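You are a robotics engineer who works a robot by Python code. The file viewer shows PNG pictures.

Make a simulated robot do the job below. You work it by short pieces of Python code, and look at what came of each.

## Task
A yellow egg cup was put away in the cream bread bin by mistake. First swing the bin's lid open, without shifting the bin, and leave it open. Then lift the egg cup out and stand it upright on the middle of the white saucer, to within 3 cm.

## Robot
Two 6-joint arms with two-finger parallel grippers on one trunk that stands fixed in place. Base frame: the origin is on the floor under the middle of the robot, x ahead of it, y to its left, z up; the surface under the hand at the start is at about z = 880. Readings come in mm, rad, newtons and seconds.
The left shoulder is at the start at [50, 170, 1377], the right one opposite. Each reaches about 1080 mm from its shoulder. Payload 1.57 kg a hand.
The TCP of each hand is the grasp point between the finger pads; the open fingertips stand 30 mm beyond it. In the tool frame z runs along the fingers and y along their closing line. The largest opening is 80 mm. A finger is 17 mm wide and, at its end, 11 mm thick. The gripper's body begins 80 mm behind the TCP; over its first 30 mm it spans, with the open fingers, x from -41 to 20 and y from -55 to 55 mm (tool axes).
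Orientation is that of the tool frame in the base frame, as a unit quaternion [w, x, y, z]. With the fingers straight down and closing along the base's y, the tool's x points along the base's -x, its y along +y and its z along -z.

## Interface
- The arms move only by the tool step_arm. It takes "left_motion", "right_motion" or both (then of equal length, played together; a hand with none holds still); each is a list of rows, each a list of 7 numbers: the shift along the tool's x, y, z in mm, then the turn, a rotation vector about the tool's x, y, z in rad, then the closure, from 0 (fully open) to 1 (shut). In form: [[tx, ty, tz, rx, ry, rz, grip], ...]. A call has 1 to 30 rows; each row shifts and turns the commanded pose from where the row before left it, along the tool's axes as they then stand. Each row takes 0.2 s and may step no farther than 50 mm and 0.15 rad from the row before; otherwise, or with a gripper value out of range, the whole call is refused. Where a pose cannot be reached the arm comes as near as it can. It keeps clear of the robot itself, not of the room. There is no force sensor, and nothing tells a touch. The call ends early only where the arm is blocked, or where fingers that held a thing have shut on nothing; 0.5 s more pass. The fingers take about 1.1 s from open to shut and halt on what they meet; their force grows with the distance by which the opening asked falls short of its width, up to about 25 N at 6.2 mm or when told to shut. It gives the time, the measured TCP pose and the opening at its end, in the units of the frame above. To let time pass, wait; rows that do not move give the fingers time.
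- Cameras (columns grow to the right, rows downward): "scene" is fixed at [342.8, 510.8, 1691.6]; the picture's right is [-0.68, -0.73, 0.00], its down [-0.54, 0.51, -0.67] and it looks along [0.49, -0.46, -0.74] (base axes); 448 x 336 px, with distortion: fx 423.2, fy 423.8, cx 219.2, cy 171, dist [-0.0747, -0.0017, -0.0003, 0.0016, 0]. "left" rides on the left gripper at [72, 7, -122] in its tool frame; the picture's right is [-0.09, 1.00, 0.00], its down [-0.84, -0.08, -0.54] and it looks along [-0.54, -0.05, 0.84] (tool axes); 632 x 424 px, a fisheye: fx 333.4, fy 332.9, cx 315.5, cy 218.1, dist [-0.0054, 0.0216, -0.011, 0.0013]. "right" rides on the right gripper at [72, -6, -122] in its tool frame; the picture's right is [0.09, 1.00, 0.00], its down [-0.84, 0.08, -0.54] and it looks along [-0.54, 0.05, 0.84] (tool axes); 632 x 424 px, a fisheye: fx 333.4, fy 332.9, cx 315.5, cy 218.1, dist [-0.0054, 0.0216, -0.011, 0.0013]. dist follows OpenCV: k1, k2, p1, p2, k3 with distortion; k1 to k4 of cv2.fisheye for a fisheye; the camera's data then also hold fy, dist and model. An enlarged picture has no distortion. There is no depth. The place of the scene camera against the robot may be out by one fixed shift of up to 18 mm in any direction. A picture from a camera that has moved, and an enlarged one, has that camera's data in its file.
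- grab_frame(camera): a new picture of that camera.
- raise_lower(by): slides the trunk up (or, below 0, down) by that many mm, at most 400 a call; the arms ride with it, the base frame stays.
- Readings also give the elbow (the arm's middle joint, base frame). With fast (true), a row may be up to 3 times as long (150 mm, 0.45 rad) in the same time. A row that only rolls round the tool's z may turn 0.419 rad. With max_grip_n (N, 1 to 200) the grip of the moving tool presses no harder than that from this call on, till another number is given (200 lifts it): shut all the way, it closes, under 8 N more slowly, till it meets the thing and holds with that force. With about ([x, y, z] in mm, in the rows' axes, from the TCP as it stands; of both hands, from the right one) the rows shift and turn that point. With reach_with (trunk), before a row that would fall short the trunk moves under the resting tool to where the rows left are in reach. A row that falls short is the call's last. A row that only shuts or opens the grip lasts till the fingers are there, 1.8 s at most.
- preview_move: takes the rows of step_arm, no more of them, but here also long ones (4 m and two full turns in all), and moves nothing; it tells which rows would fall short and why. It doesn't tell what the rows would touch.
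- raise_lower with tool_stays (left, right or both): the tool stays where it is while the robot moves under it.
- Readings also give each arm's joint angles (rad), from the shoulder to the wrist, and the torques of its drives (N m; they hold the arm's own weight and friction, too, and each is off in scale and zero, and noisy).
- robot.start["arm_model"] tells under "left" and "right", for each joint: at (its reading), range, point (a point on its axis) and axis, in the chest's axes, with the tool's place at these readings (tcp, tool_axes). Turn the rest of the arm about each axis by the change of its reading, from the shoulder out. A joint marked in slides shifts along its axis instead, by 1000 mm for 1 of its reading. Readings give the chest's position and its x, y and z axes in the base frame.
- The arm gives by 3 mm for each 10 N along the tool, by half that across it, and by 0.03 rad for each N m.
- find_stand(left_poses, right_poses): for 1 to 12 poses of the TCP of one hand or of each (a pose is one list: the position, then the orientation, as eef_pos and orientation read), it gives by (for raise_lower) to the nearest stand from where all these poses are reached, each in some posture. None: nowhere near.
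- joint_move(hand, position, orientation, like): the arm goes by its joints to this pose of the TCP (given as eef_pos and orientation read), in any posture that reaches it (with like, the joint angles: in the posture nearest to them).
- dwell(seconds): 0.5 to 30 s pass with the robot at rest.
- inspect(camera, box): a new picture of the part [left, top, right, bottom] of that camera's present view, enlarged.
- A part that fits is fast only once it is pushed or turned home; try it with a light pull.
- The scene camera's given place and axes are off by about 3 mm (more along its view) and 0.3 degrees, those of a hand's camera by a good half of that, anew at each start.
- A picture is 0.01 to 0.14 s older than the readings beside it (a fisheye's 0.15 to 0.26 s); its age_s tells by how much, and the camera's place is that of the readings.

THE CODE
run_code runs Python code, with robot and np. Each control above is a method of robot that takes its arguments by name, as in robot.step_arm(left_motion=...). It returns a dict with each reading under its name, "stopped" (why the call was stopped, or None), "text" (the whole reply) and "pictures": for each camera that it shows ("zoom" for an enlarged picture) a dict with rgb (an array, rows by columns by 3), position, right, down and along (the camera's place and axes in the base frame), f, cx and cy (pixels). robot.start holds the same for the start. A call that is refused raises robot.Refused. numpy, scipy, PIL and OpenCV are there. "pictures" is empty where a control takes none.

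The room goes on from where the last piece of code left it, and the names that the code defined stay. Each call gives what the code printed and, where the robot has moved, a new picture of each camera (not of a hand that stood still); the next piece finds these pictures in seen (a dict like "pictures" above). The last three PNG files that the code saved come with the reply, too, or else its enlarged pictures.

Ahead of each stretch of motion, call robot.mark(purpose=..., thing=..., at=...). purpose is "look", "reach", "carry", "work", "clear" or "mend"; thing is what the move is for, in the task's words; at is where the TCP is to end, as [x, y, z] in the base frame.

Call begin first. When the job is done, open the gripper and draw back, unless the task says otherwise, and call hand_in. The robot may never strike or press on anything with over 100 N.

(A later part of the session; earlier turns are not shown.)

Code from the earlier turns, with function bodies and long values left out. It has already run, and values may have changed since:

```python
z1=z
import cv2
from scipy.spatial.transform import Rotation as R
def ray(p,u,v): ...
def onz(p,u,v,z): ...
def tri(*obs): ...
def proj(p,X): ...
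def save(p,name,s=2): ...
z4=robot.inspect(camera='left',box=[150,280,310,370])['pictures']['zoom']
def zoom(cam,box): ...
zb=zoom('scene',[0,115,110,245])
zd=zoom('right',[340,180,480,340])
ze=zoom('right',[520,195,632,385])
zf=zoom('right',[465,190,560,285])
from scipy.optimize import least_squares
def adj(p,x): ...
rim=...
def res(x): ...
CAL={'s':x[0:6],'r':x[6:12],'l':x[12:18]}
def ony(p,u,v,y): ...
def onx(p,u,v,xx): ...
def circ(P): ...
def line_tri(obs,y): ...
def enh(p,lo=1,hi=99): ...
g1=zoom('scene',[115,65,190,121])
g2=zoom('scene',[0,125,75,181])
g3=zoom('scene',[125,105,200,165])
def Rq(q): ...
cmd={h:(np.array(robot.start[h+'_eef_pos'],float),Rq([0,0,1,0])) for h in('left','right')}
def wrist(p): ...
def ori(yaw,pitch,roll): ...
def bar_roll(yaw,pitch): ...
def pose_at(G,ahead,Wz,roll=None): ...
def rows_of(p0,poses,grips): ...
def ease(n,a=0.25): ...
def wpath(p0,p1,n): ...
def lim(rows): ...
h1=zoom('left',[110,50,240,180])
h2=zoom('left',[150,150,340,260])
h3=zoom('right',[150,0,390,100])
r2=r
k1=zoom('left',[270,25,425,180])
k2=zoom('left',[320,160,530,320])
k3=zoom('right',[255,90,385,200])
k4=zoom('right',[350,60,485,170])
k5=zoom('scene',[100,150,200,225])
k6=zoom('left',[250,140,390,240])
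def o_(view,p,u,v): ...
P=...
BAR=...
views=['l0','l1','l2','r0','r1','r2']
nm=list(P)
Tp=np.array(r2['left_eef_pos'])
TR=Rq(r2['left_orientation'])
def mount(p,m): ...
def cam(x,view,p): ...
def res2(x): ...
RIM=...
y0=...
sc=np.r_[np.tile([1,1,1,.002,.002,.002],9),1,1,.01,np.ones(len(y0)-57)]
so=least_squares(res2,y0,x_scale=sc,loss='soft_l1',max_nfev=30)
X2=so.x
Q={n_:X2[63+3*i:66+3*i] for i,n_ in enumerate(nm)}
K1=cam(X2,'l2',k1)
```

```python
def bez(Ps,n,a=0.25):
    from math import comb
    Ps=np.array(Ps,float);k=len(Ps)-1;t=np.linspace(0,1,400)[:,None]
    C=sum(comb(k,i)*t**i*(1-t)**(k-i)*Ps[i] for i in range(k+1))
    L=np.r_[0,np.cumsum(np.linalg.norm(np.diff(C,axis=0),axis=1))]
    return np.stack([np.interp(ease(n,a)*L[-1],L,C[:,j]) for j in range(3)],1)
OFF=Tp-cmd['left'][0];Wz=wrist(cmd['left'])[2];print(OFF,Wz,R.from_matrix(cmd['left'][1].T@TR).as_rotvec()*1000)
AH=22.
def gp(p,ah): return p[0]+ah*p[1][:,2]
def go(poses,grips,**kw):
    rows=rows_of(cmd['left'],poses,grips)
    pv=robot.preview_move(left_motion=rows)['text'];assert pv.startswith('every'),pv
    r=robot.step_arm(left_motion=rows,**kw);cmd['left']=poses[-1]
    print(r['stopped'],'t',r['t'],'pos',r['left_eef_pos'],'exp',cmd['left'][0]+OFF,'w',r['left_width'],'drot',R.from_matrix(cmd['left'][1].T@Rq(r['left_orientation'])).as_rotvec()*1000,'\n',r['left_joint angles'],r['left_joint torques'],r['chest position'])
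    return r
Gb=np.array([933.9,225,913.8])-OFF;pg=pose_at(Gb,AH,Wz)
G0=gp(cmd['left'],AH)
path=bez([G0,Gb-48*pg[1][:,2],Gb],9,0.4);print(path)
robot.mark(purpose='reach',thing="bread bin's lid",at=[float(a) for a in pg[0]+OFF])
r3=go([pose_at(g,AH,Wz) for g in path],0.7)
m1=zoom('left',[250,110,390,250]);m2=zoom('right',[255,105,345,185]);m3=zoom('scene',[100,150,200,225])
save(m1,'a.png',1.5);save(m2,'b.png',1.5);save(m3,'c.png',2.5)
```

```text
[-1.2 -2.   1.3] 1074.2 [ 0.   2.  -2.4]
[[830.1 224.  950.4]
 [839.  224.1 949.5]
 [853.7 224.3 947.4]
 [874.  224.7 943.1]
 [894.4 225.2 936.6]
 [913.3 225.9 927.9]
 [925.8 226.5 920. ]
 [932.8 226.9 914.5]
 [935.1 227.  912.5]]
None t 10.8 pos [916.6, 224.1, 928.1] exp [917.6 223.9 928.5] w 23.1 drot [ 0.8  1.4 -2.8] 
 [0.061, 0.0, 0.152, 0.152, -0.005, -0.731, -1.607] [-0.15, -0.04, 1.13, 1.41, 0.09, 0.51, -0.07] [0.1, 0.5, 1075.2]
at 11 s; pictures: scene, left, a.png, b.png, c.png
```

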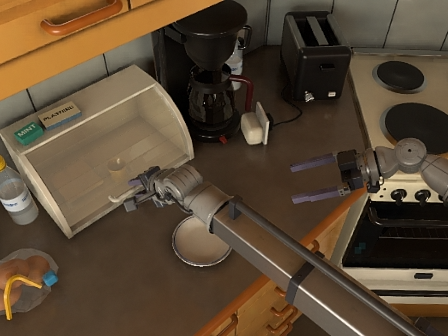

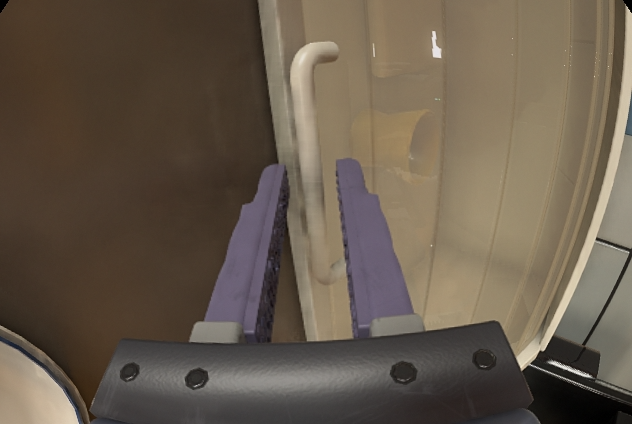

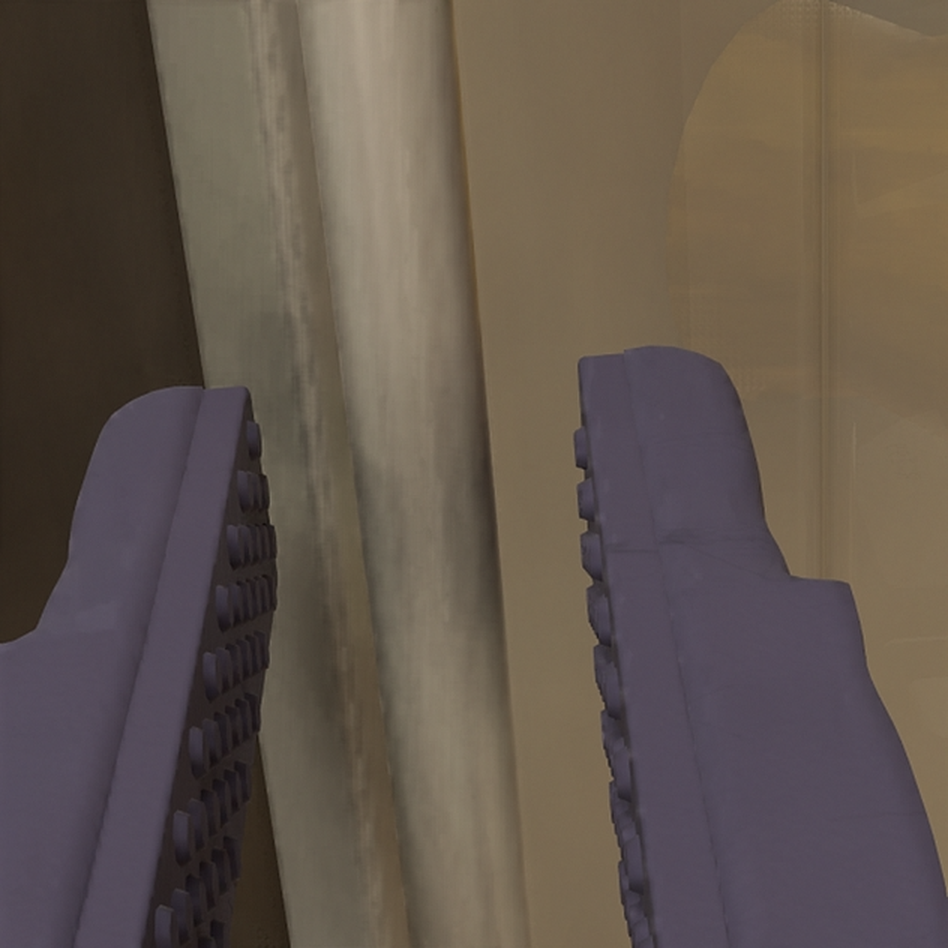

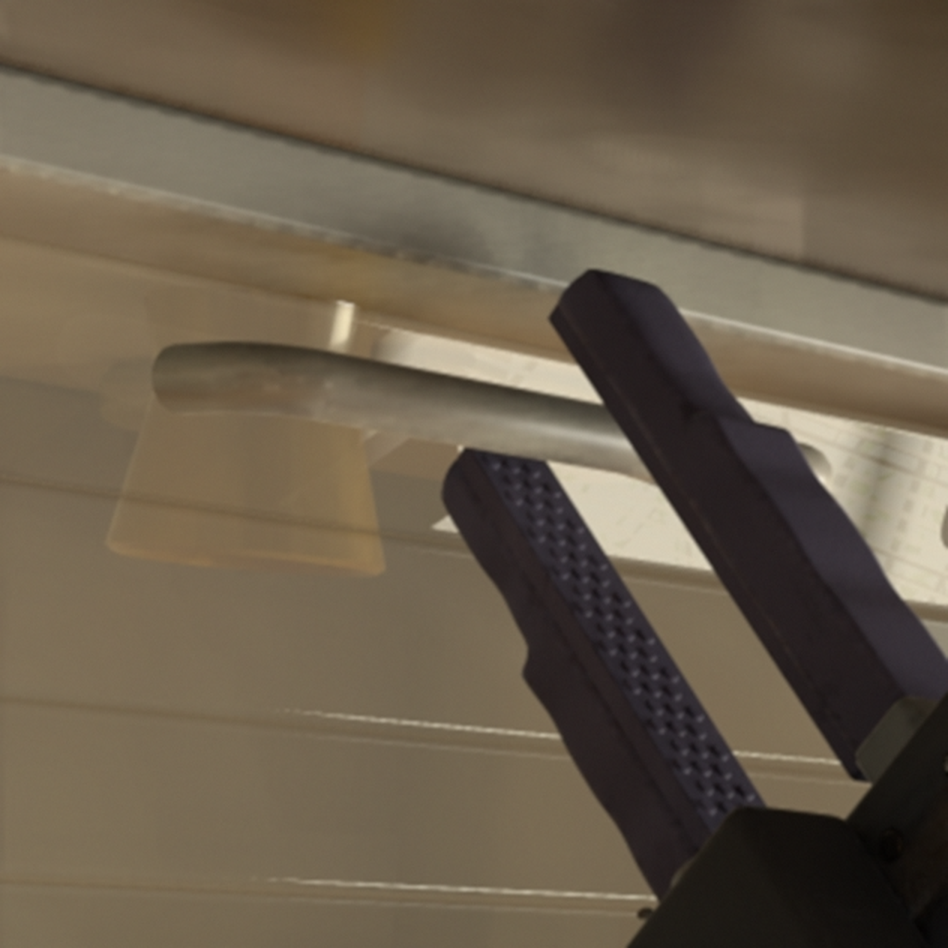

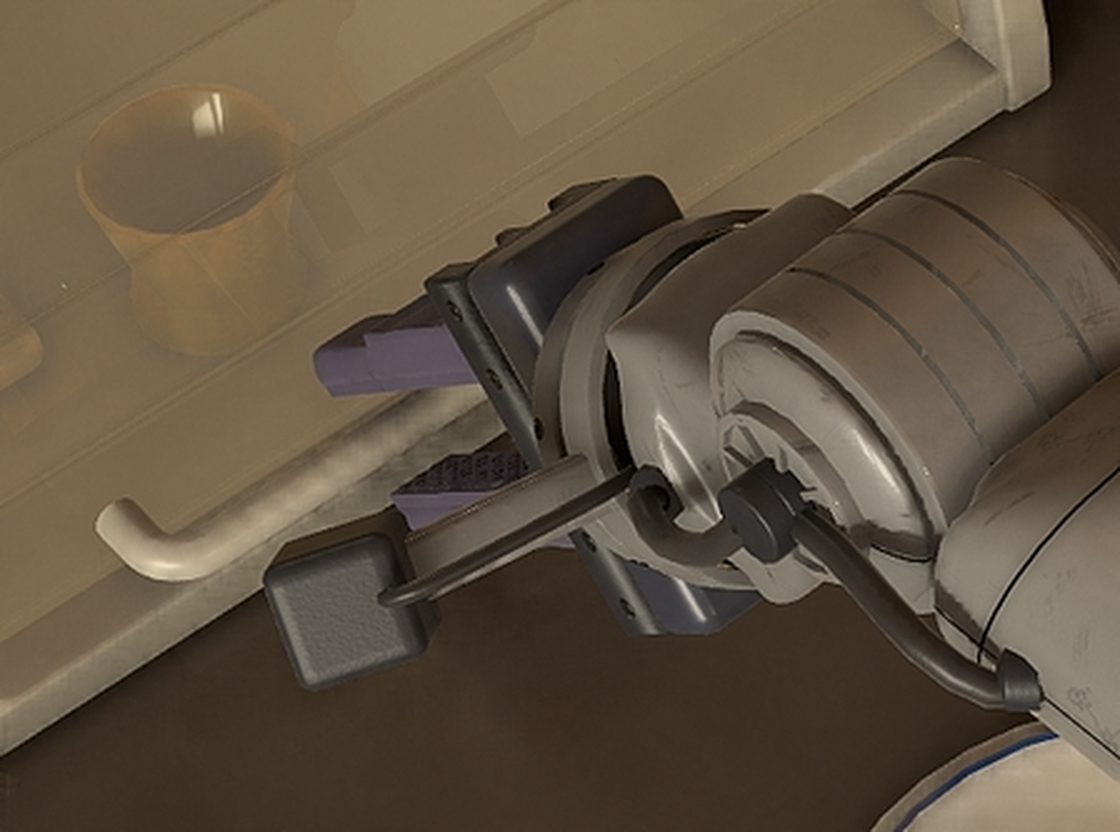

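```python
M2=cam(X2,'r2',m2);M3=cam(X2,'s',m3);print(m2['position'],k3['position'])
def fit_tool(obs,Rm,p0):
    def f(p):
        out=[]
        for T,c,u,v,s in obs:
            o,d=ray(c,(u+.5)/s-.5,(v+.5)/s-.5);out+=list(np.cross(p+Rm@np.array(T)-o,d))
        return out
    s=least_squares(f,p0);return s.x,s.fun
Rm=Rq(r3['left_orientation'])
p,f=fit_tool([((8.5,-12.7,30),M3,392,492,2.5),((-8.5,-12.7,30),M2,550,318,1.5),((-8.5,12.7,30),M2,466,449,1.5)],Rm,r3['left_eef_pos'])
print(p,f,'bar in tool',Rm.T@(np.array([933.9,225,913.8])-p))
```

```text
[ 546.8 -135.2  968.9] [ 547.1 -135.4  968.4]
[916.2 223.8 929.7] [-0.2 -0.2 -0.  -0.2  0.2  0.1  0.1 -0.1  0.1] bar in tool [ 0.   0.  23.8]
at 11 s; pictures: none, as the robot has not moved
```

```python
OFF=p-cmd['left'][0];print(OFF)
Cx,Cz=1107.,892.;RH=np.hypot(Cx-933.9,913.8-Cz);a0=np.arctan2(913.8-Cz,Cx-933.9);print(RH,np.degrees(a0))
def arcG(a): return np.array([Cx-RH*np.cos(a),225,Cz+RH*np.sin(a)])
pg=pose_at(arcG(a0)-OFF,AH,Wz)
r4=go([pg,pg],[0.76,1.0],max_grip_n=6)
assert 5<r4['left_width']<12
a1=np.radians(45)
ps=[pose_at(arcG(a0+(a1-a0)*s)-OFF,AH,Wz) for s in ease(12)]
robot.mark(purpose='work',thing="bread bin's lid",at=[float(a) for a in pose_at(arcG(np.radians(70))-OFF,AH,Wz)[0]+OFF])
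r5=go(ps,1.0)
m1=zoom('left',[250,110,390,250]);m2=zoom('right',[235,140,335,230]);m3=zoom('scene',[0,50,220,250])
save(m1,'a.png',1.5);save(m2,'b.png',1.5);save(m3,'c.png',2.5)
```

```text
[-2.5 -2.1  2.5]
174.46733218571322 7.177969919326552
None t 12.3 pos [918.9, 224.9, 928.0] exp [917.7 224.  928.6] w 9.9 drot [-4.6 -0.8 -1.1] 
 [0.063, 0.0, 0.154, 0.154, -0.002, -0.735, -1.609] [-1.23, -0.03, -2.02, -1.75, 0.11, 0.26, -0.05] [0.6, 0.6, 1075.1]
None t 15.0 pos [963.6, 224.1, 1020.4] exp [ 962.4  223.7 1020.9] w 10.0 drot [-0.8 -1.   3.6] 
 [0.059, 0.0, 0.15, 0.15, 0.002, -0.257, -1.592] [0.2, 0.0, 1.55, 1.85, -0.15, 1.25, 0.02] [0.4, 0.4, 1075.1]
at 15 s; pictures: scene, left, a.png, b.png, c.png
```

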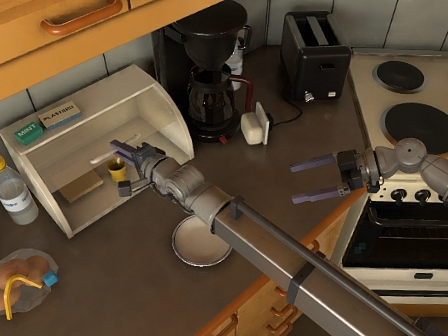

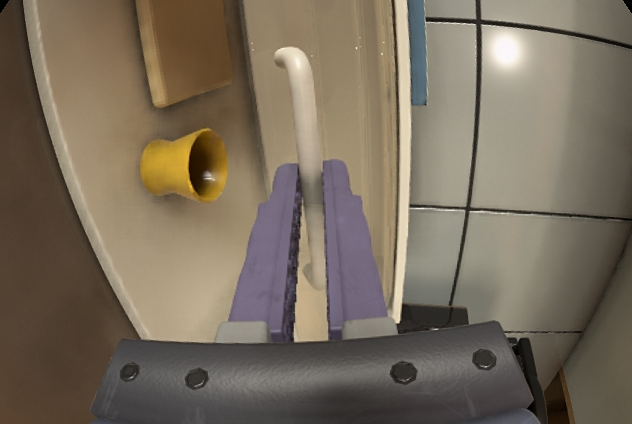

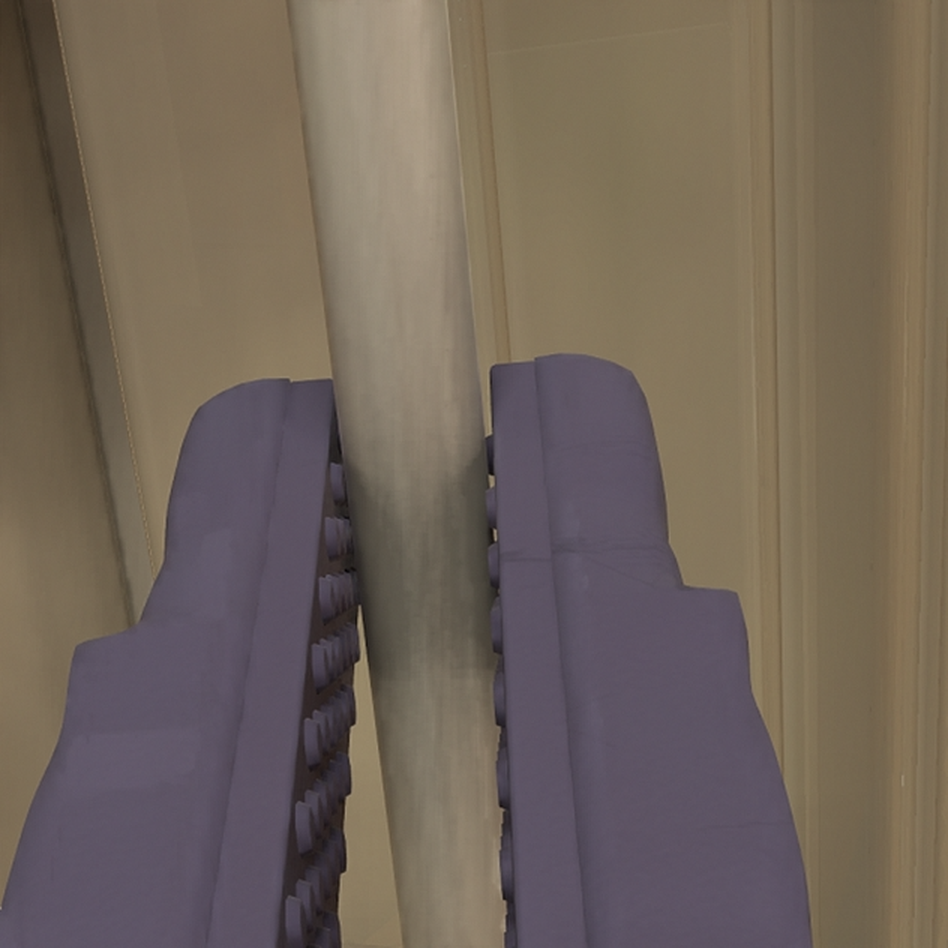

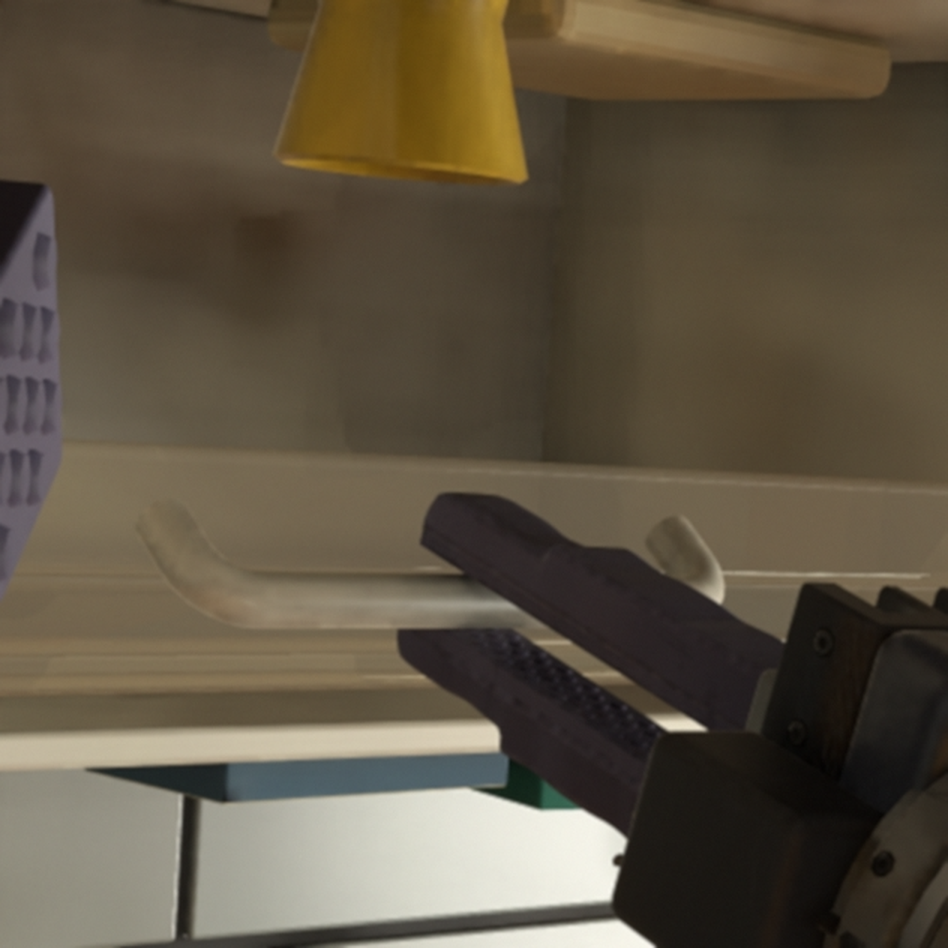

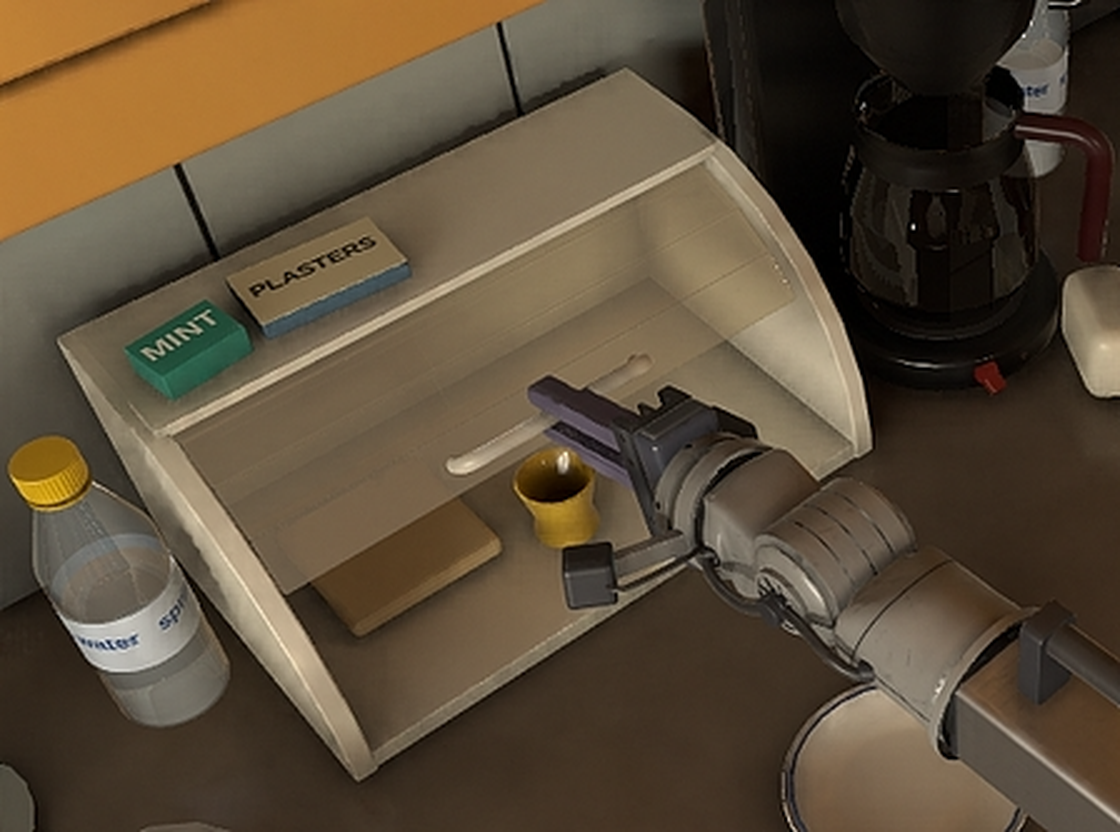

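```python
S5=dict(seen)
M2=cam(X2,'r2',m2);M3=cam(X2,'s',m3)
def px(u,v,s):return ((u+.5)/s-.5,(v+.5)/s-.5)
b=line_tri([(M2,px(270,600,1.5),px(460,602,1.5)),(M3,px(475,461,2.5),px(625,377,2.5))],225);print(b,arcG(a1))
Rm=Rq(r5['left_orientation'])
p,f=fit_tool([((8.5,-6,30),M3,544,427,2.5),((-8.5,-6,30),M2,421,543,1.5)],Rm,r5['left_eef_pos'])
print(p,f,'bar in tool',Rm.T@(np.array([b[0],225,b[1]])-p), 'radius',np.hypot(Cx-b[0],b[1]-Cz))
c1=zoom('left',[120,105,250,225]);c2=zoom('right',[245,115,305,170]);c3=zoom('scene',[80,130,155,186])
save(c1,'a.png',1.5);save(c2,'b.png',1.5);save(c3,'c.png',2.5)
```

```text
[ 979.7 1013.5] [ 983.6  225.  1015.4]
[ 960.2  222.9 1016.6] [ 0.4  0.5  0.2  0.3 -0.3 -0.5] bar in tool [ 0.9  1.9 19.8] radius 175.93741249239483
at 15 s; pictures: a.png, b.png, c.png
```

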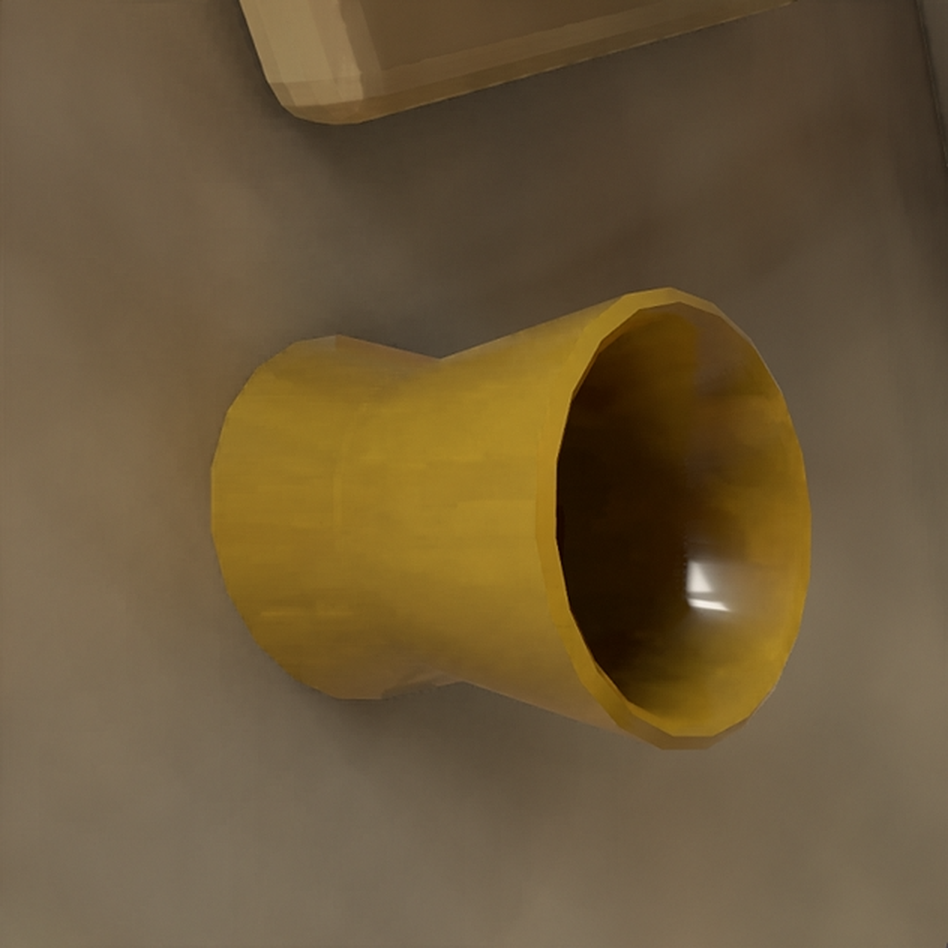

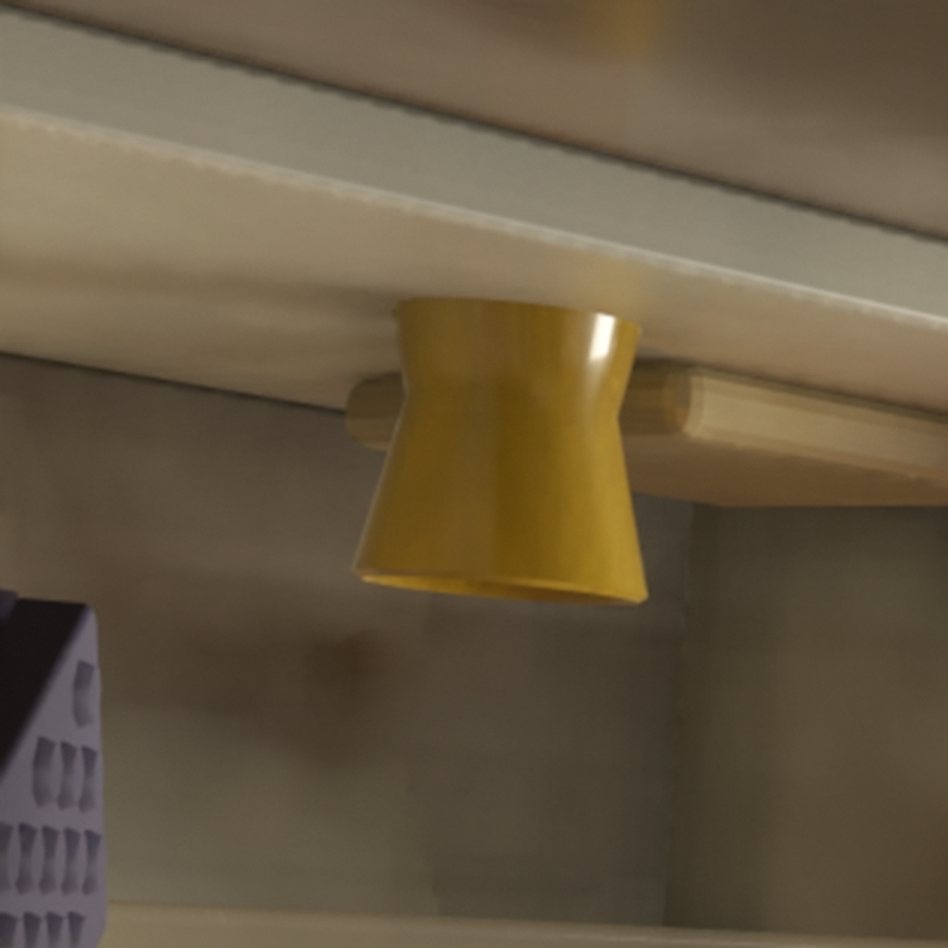

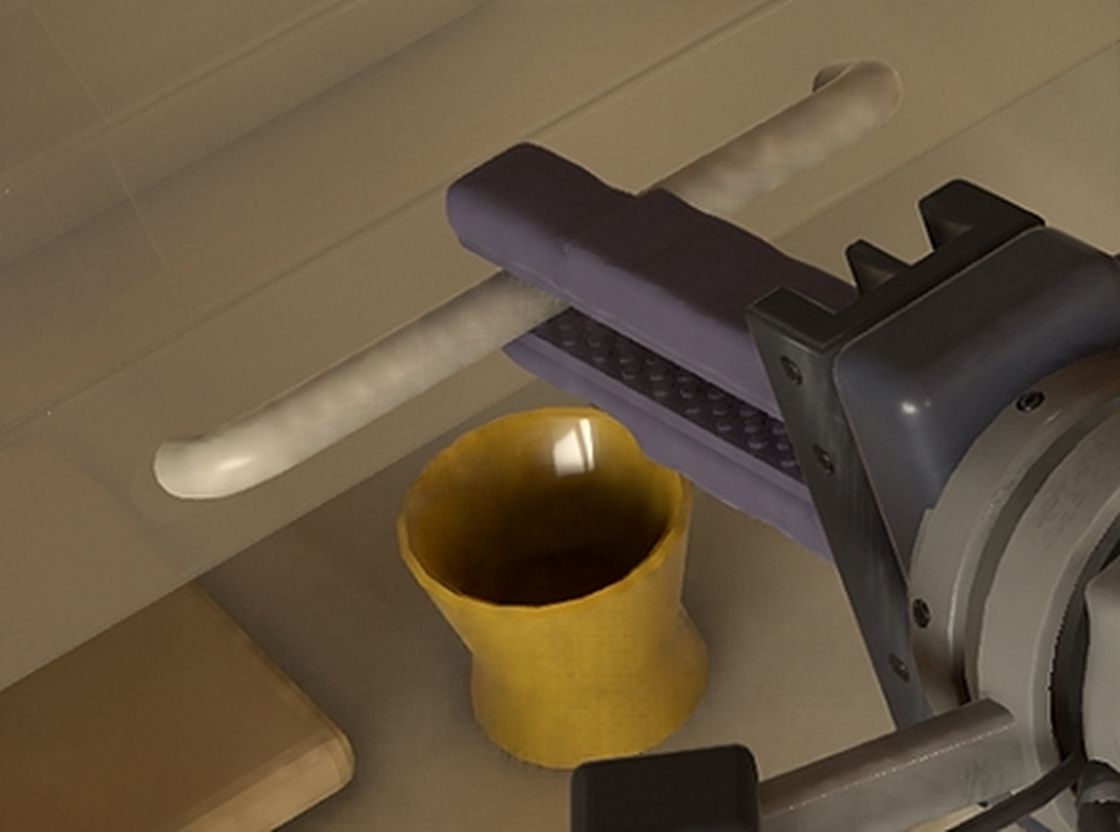

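```python
hz_prev=zoom('left',[250,30,350,130]);bz0=zoom('scene',[150,125,225,181])
a2=np.radians(65)
ps=[pose_at(arcG(a1+(a2-a1)*s)+[0,0,0.5*s]-OFF,AH,Wz) for s in ease(8,.3)]
r6=go(ps,1.0)
hz=zoom('left',[250,30,350,130]);bz=zoom('scene',[150,125,225,181])
m2=zoom('right',[225,160,325,250]);m3=zoom('scene',[50,85,150,160])
def pair(a,b):return np.hstack([a['rgb'],b['rgb']])
def shift(a,b):
    return cv2.phaseCorrelate(cv2.cvtColor(a['rgb'],cv2.COLOR_RGB2GRAY).astype(np.float32),cv2.cvtColor(b['rgb'],cv2.COLOR_RGB2GRAY).astype(np.float32))
print(shift(bz0,bz),shift(g2,zoom('scene',[0,125,75,181])))
save(pair(hz_prev,hz),'a.png',1);save(m2,'b.png',1.5);save(m3,'c.png',2.5)
```

```text
stopped in row 7 (left hand): the arm was blocked; the commanded pose is now the measured one t 16.7 pos [973.7, 221.7, 1041.2] exp [1011.4  223.7 1053. ] w 9.9 drot [52.1  6.8  6. ] 
 [0.056, 0.0, 0.154, 0.154, -0.068, -0.162, -1.517] [-0.94, 0.0, 6.13, 6.65, 0.02, -0.75, 0.05] [0.4, 0.3, 1075.3]
((0.039574306439732254, 0.0942081295853825), 0.06858749709894628) ((-0.1899347898680901, 0.060481377956222104), 0.23009352036464362)
at 17 s; pictures: scene, left, a.png, b.png, c.png
```

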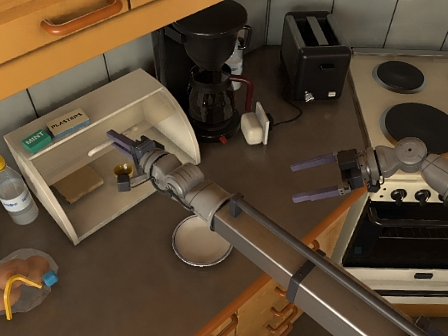

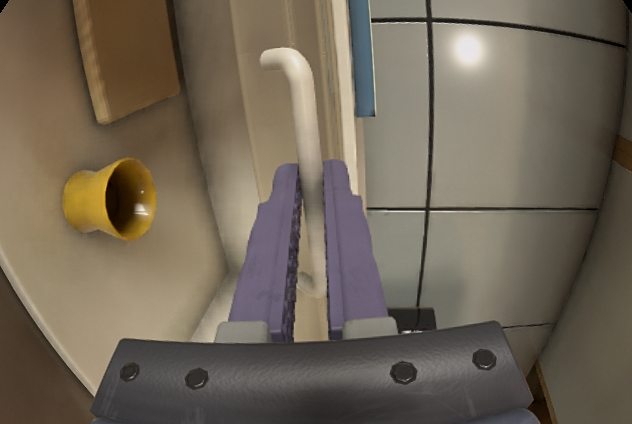

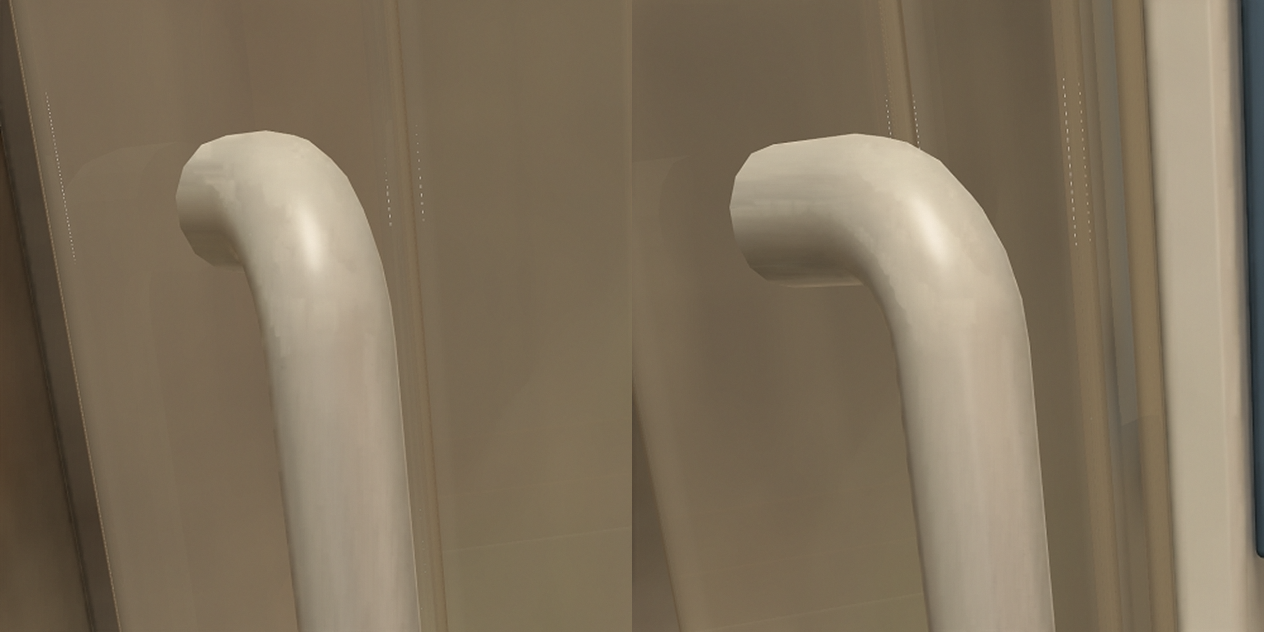

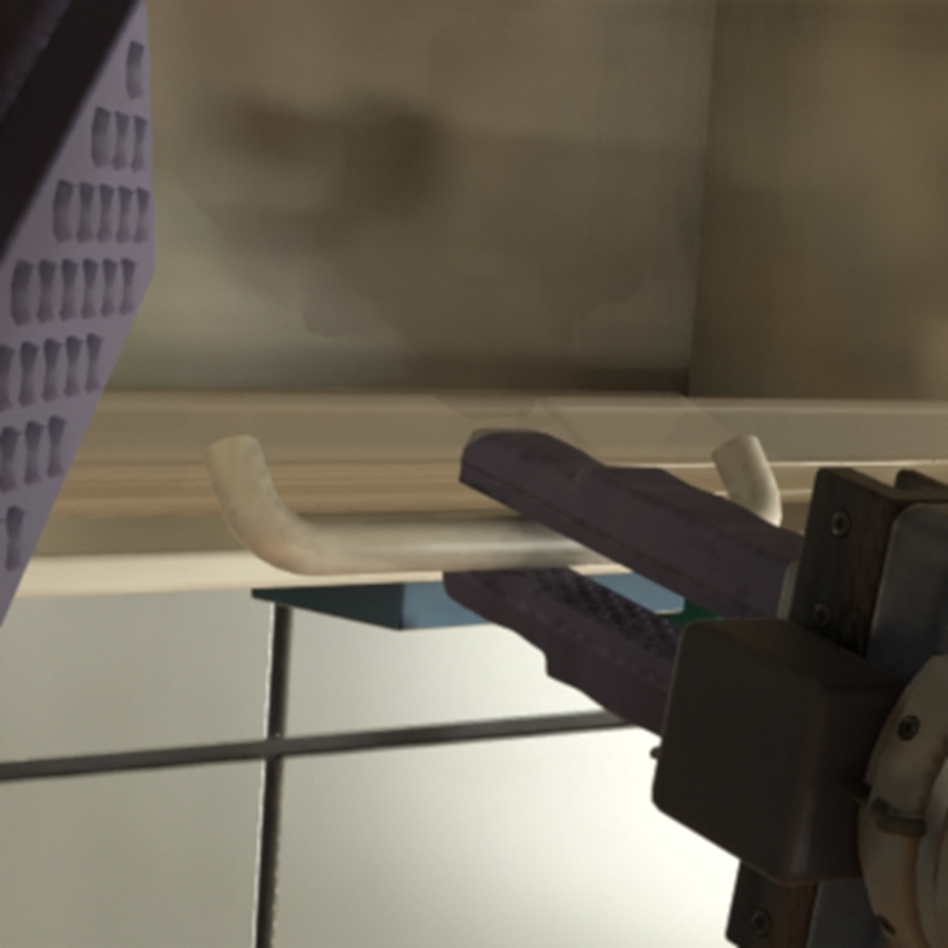

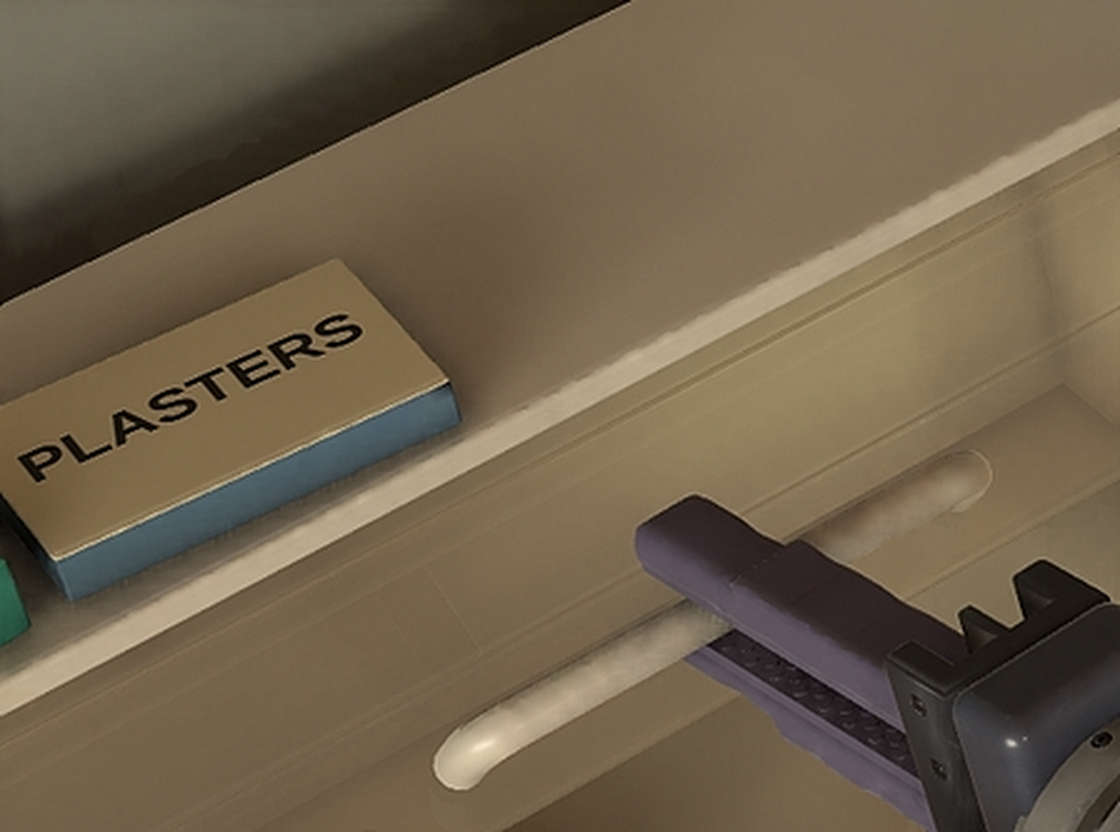

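```python
print(r6['text']);S6=dict(seen)
n1=zoom('scene',[0,50,220,250]);n2=zoom('right',[120,80,260,230]);n3=zoom('scene',[90,50,190,125])
save(n1,'a.png',2.5);save(n2,'b.png',1.5);save(enh(n3),'c.png',2.5)
```

```text
t: 16.7
left_eef_pos: [973.7, 221.7, 1041.2]
left_orientation: [0.44, 0.524, 0.552, 0.476]
left_width: 9.9
left_joint angles: [0.056, 0.0, 0.154, 0.154, -0.068, -0.162, -1.517]
left_joint torques: [-0.94, 0.0, 6.13, 6.65, 0.02, -0.75, 0.05]
left_elbow: [658.6, 204.6, 1078.0]
right_eef_pos: [645.8, -36.6, 984.5]
right_orientation: [0.499, -0.307, 0.786, 0.197]
right_width: 80.2
right_joint angles: [0.003, 0.0, 0.002, 0.047, 0.97, -0.85, -1.143]
right_joint torques: [0.05, -0.03, -0.33, -0.27, 0.8, 0.43, -0.04]
right_elbow: [401.2, -173.8, 1076.9]
left joints allow a turn about the tool's z of: [1.571, -4.538]
trunk travel left (down, up): [-581.0, 389.0]
chest position: [0.4, 0.3, 1075.3]
chest axes: [[1.0, -0.0008, 0.0006], [0.0008, 1.0, 0.0001], [-0.0006, -0.0001, 1.0]]
stopped in row 7 (left hand): the arm was blocked; the commanded pose is now the measured one
at 17 s; pictures: a.png, b.png, c.png
```

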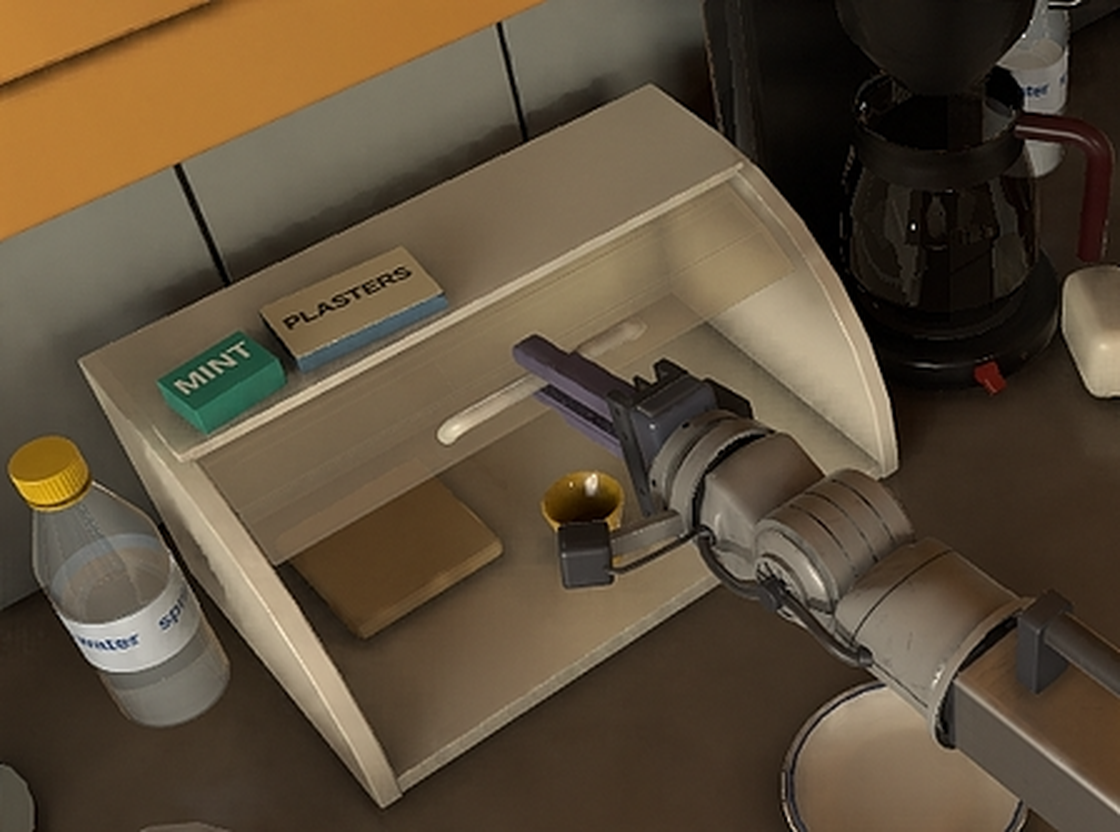

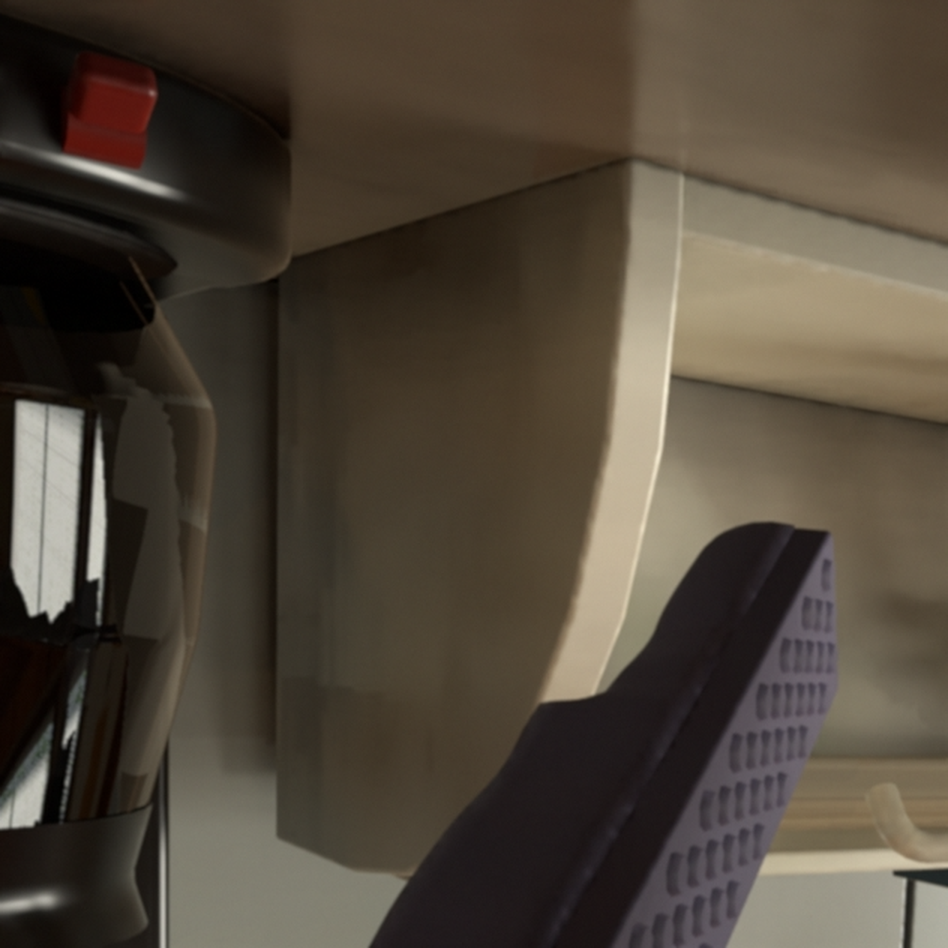

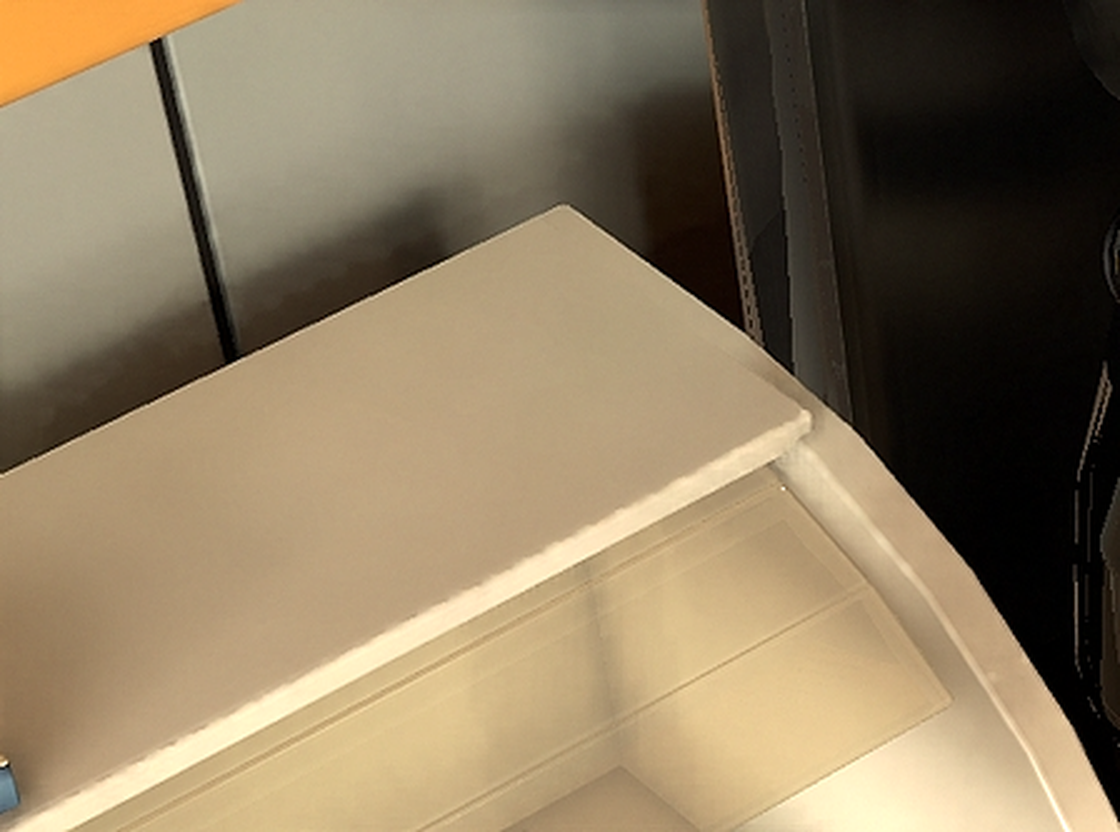

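```python
N1=cam(X2,'s',n1);Z1=cam(X2,'s',z1);N3=cam(X2,'s',n3);Bc=cam(X2,'s',zb);G1=cam(X2,'s',g1)
print('wall',onz(Bc,0,522/2.5,878),onz(Bc,62/2.5,492/2.5,878),onz(cam(X2,'r0',zd),185/1.5,742/1.5,878))
for nme,a,b_,z in [('backR',(625,68),(650,84),1056),('backL',(57,339),(78,358),1056),('fr',(873,448),(898,470),878),('fl',(360,780),(384,808),878),('topFL',(157,432),(181,456),1056),('mint',(160,381),(194,411),1073),('plast',(407,263),(444,292),1068),('cup',(554,479),(582,503),934),('bread',(500,545),(502,548),902)]:
    A_=onz(Z1,*px(*a,2.5),z);B_=onz(N1,*px(*b_,2.5),z);print(nme,A_,B_-A_)
def lidpt(ang,s,y=52,Rr=155.5): return np.array([Cx-s-Rr*np.cos(np.radians(ang)),y,Cz+Rr*np.sin(np.radians(ang))])
def lidang(c,u,v,s,Rr=155.):
    o,d=ray(c,u,v);oo=np.array([o[0]-(Cx-s),o[2]-Cz]);dd=d[[0,2]]
    t=np.roots([dd@dd,2*oo@dd,oo@oo-Rr**2]).real.min();X=o+t*d
    return round(np.degrees(np.arctan2(X[2]-Cz,Cx-s-X[0])),1),round(X[1],1)
G3=cam(X2,'s',g3)
print('closed',[lidang(G3,*px(u,v,2.5),0) for u,v in [(889,661),(862,527),(810,374),(736,212),(645,52)]],[lidang(G1,*px(u,v,2.5),0) for u,v in [(686,489),(568,351),(330,535),(500,440)]])
for s in (24,26,28):print(s,[lidang(N3,*px(u,v,2.5),s) for u,v in [(952,700),(869,585),(784,484)]])
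q1=zoom('scene',[150,85,225,141]);q2=zoom('scene',[150,125,225,181])
save(enh(q1),'a.png',2.5);save(pair(bz0,q2),'b.png',1.5)
```

```text
wall [1196.   507.7  878. ] [1194.3  483.8  878. ] [1195.3   42.5  878. ]
backR [1172.4   38.1 1056. ] [-25.2  -1.4   0. ]
backL [1171.2  411.5 1056. ] [-22.1  -2.    0. ]
fr [943.1  35.3 878. ] [-25.8   0.9  -0. ]
fl [943.6 410.  878. ] [-25.   -0.5   0. ]
topFL [1068.4  403.3 1056. ] [-24.3  -1.3   0. ]
mint [1082.3  388.8 1073. ] [-32.2  -2.8   0. ]
plast [1084.1  245.1 1068. ] [-35.   -2.2   0. ]
cup [1011.4  225.2  934. ] [-27.4  -1.3   0. ]
bread [1016.6  267.2  902. ] [-2.8  0.4  0. ]
closed [(np.float64(3.5), np.float64(54.1)), (np.float64(15.3), np.float64(54.0)), (np.float64(27.4), np.float64(54.1)), (np.float64(39.5), np.float64(54.2)), (np.float64(51.5), np.float64(54.1))] [(np.float64(63.8), np.float64(54.4)), (np.float64(76.0), np.float64(54.3)), (np.float64(72.3), np.float64(111.0)), (np.float64(72.6), np.float64(75.6))]
24 [(np.float64(51.6), np.float64(52.3)), (np.float64(63.3), np.float64(52.9)), (np.float64(75.1), np.float64(52.7))]
26 [(np.float64(52.1), np.float64(52.9)), (np.float64(63.9), np.float64(53.4)), (np.float64(75.6), np.float64(53.0))]
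28 [(np.float64(52.6), np.float64(53.6)), (np.float64(64.4), np.float64(53.8)), (np.float64(76.2), np.float64(53.3))]
at 17 s; pictures: a.png, b.png
```

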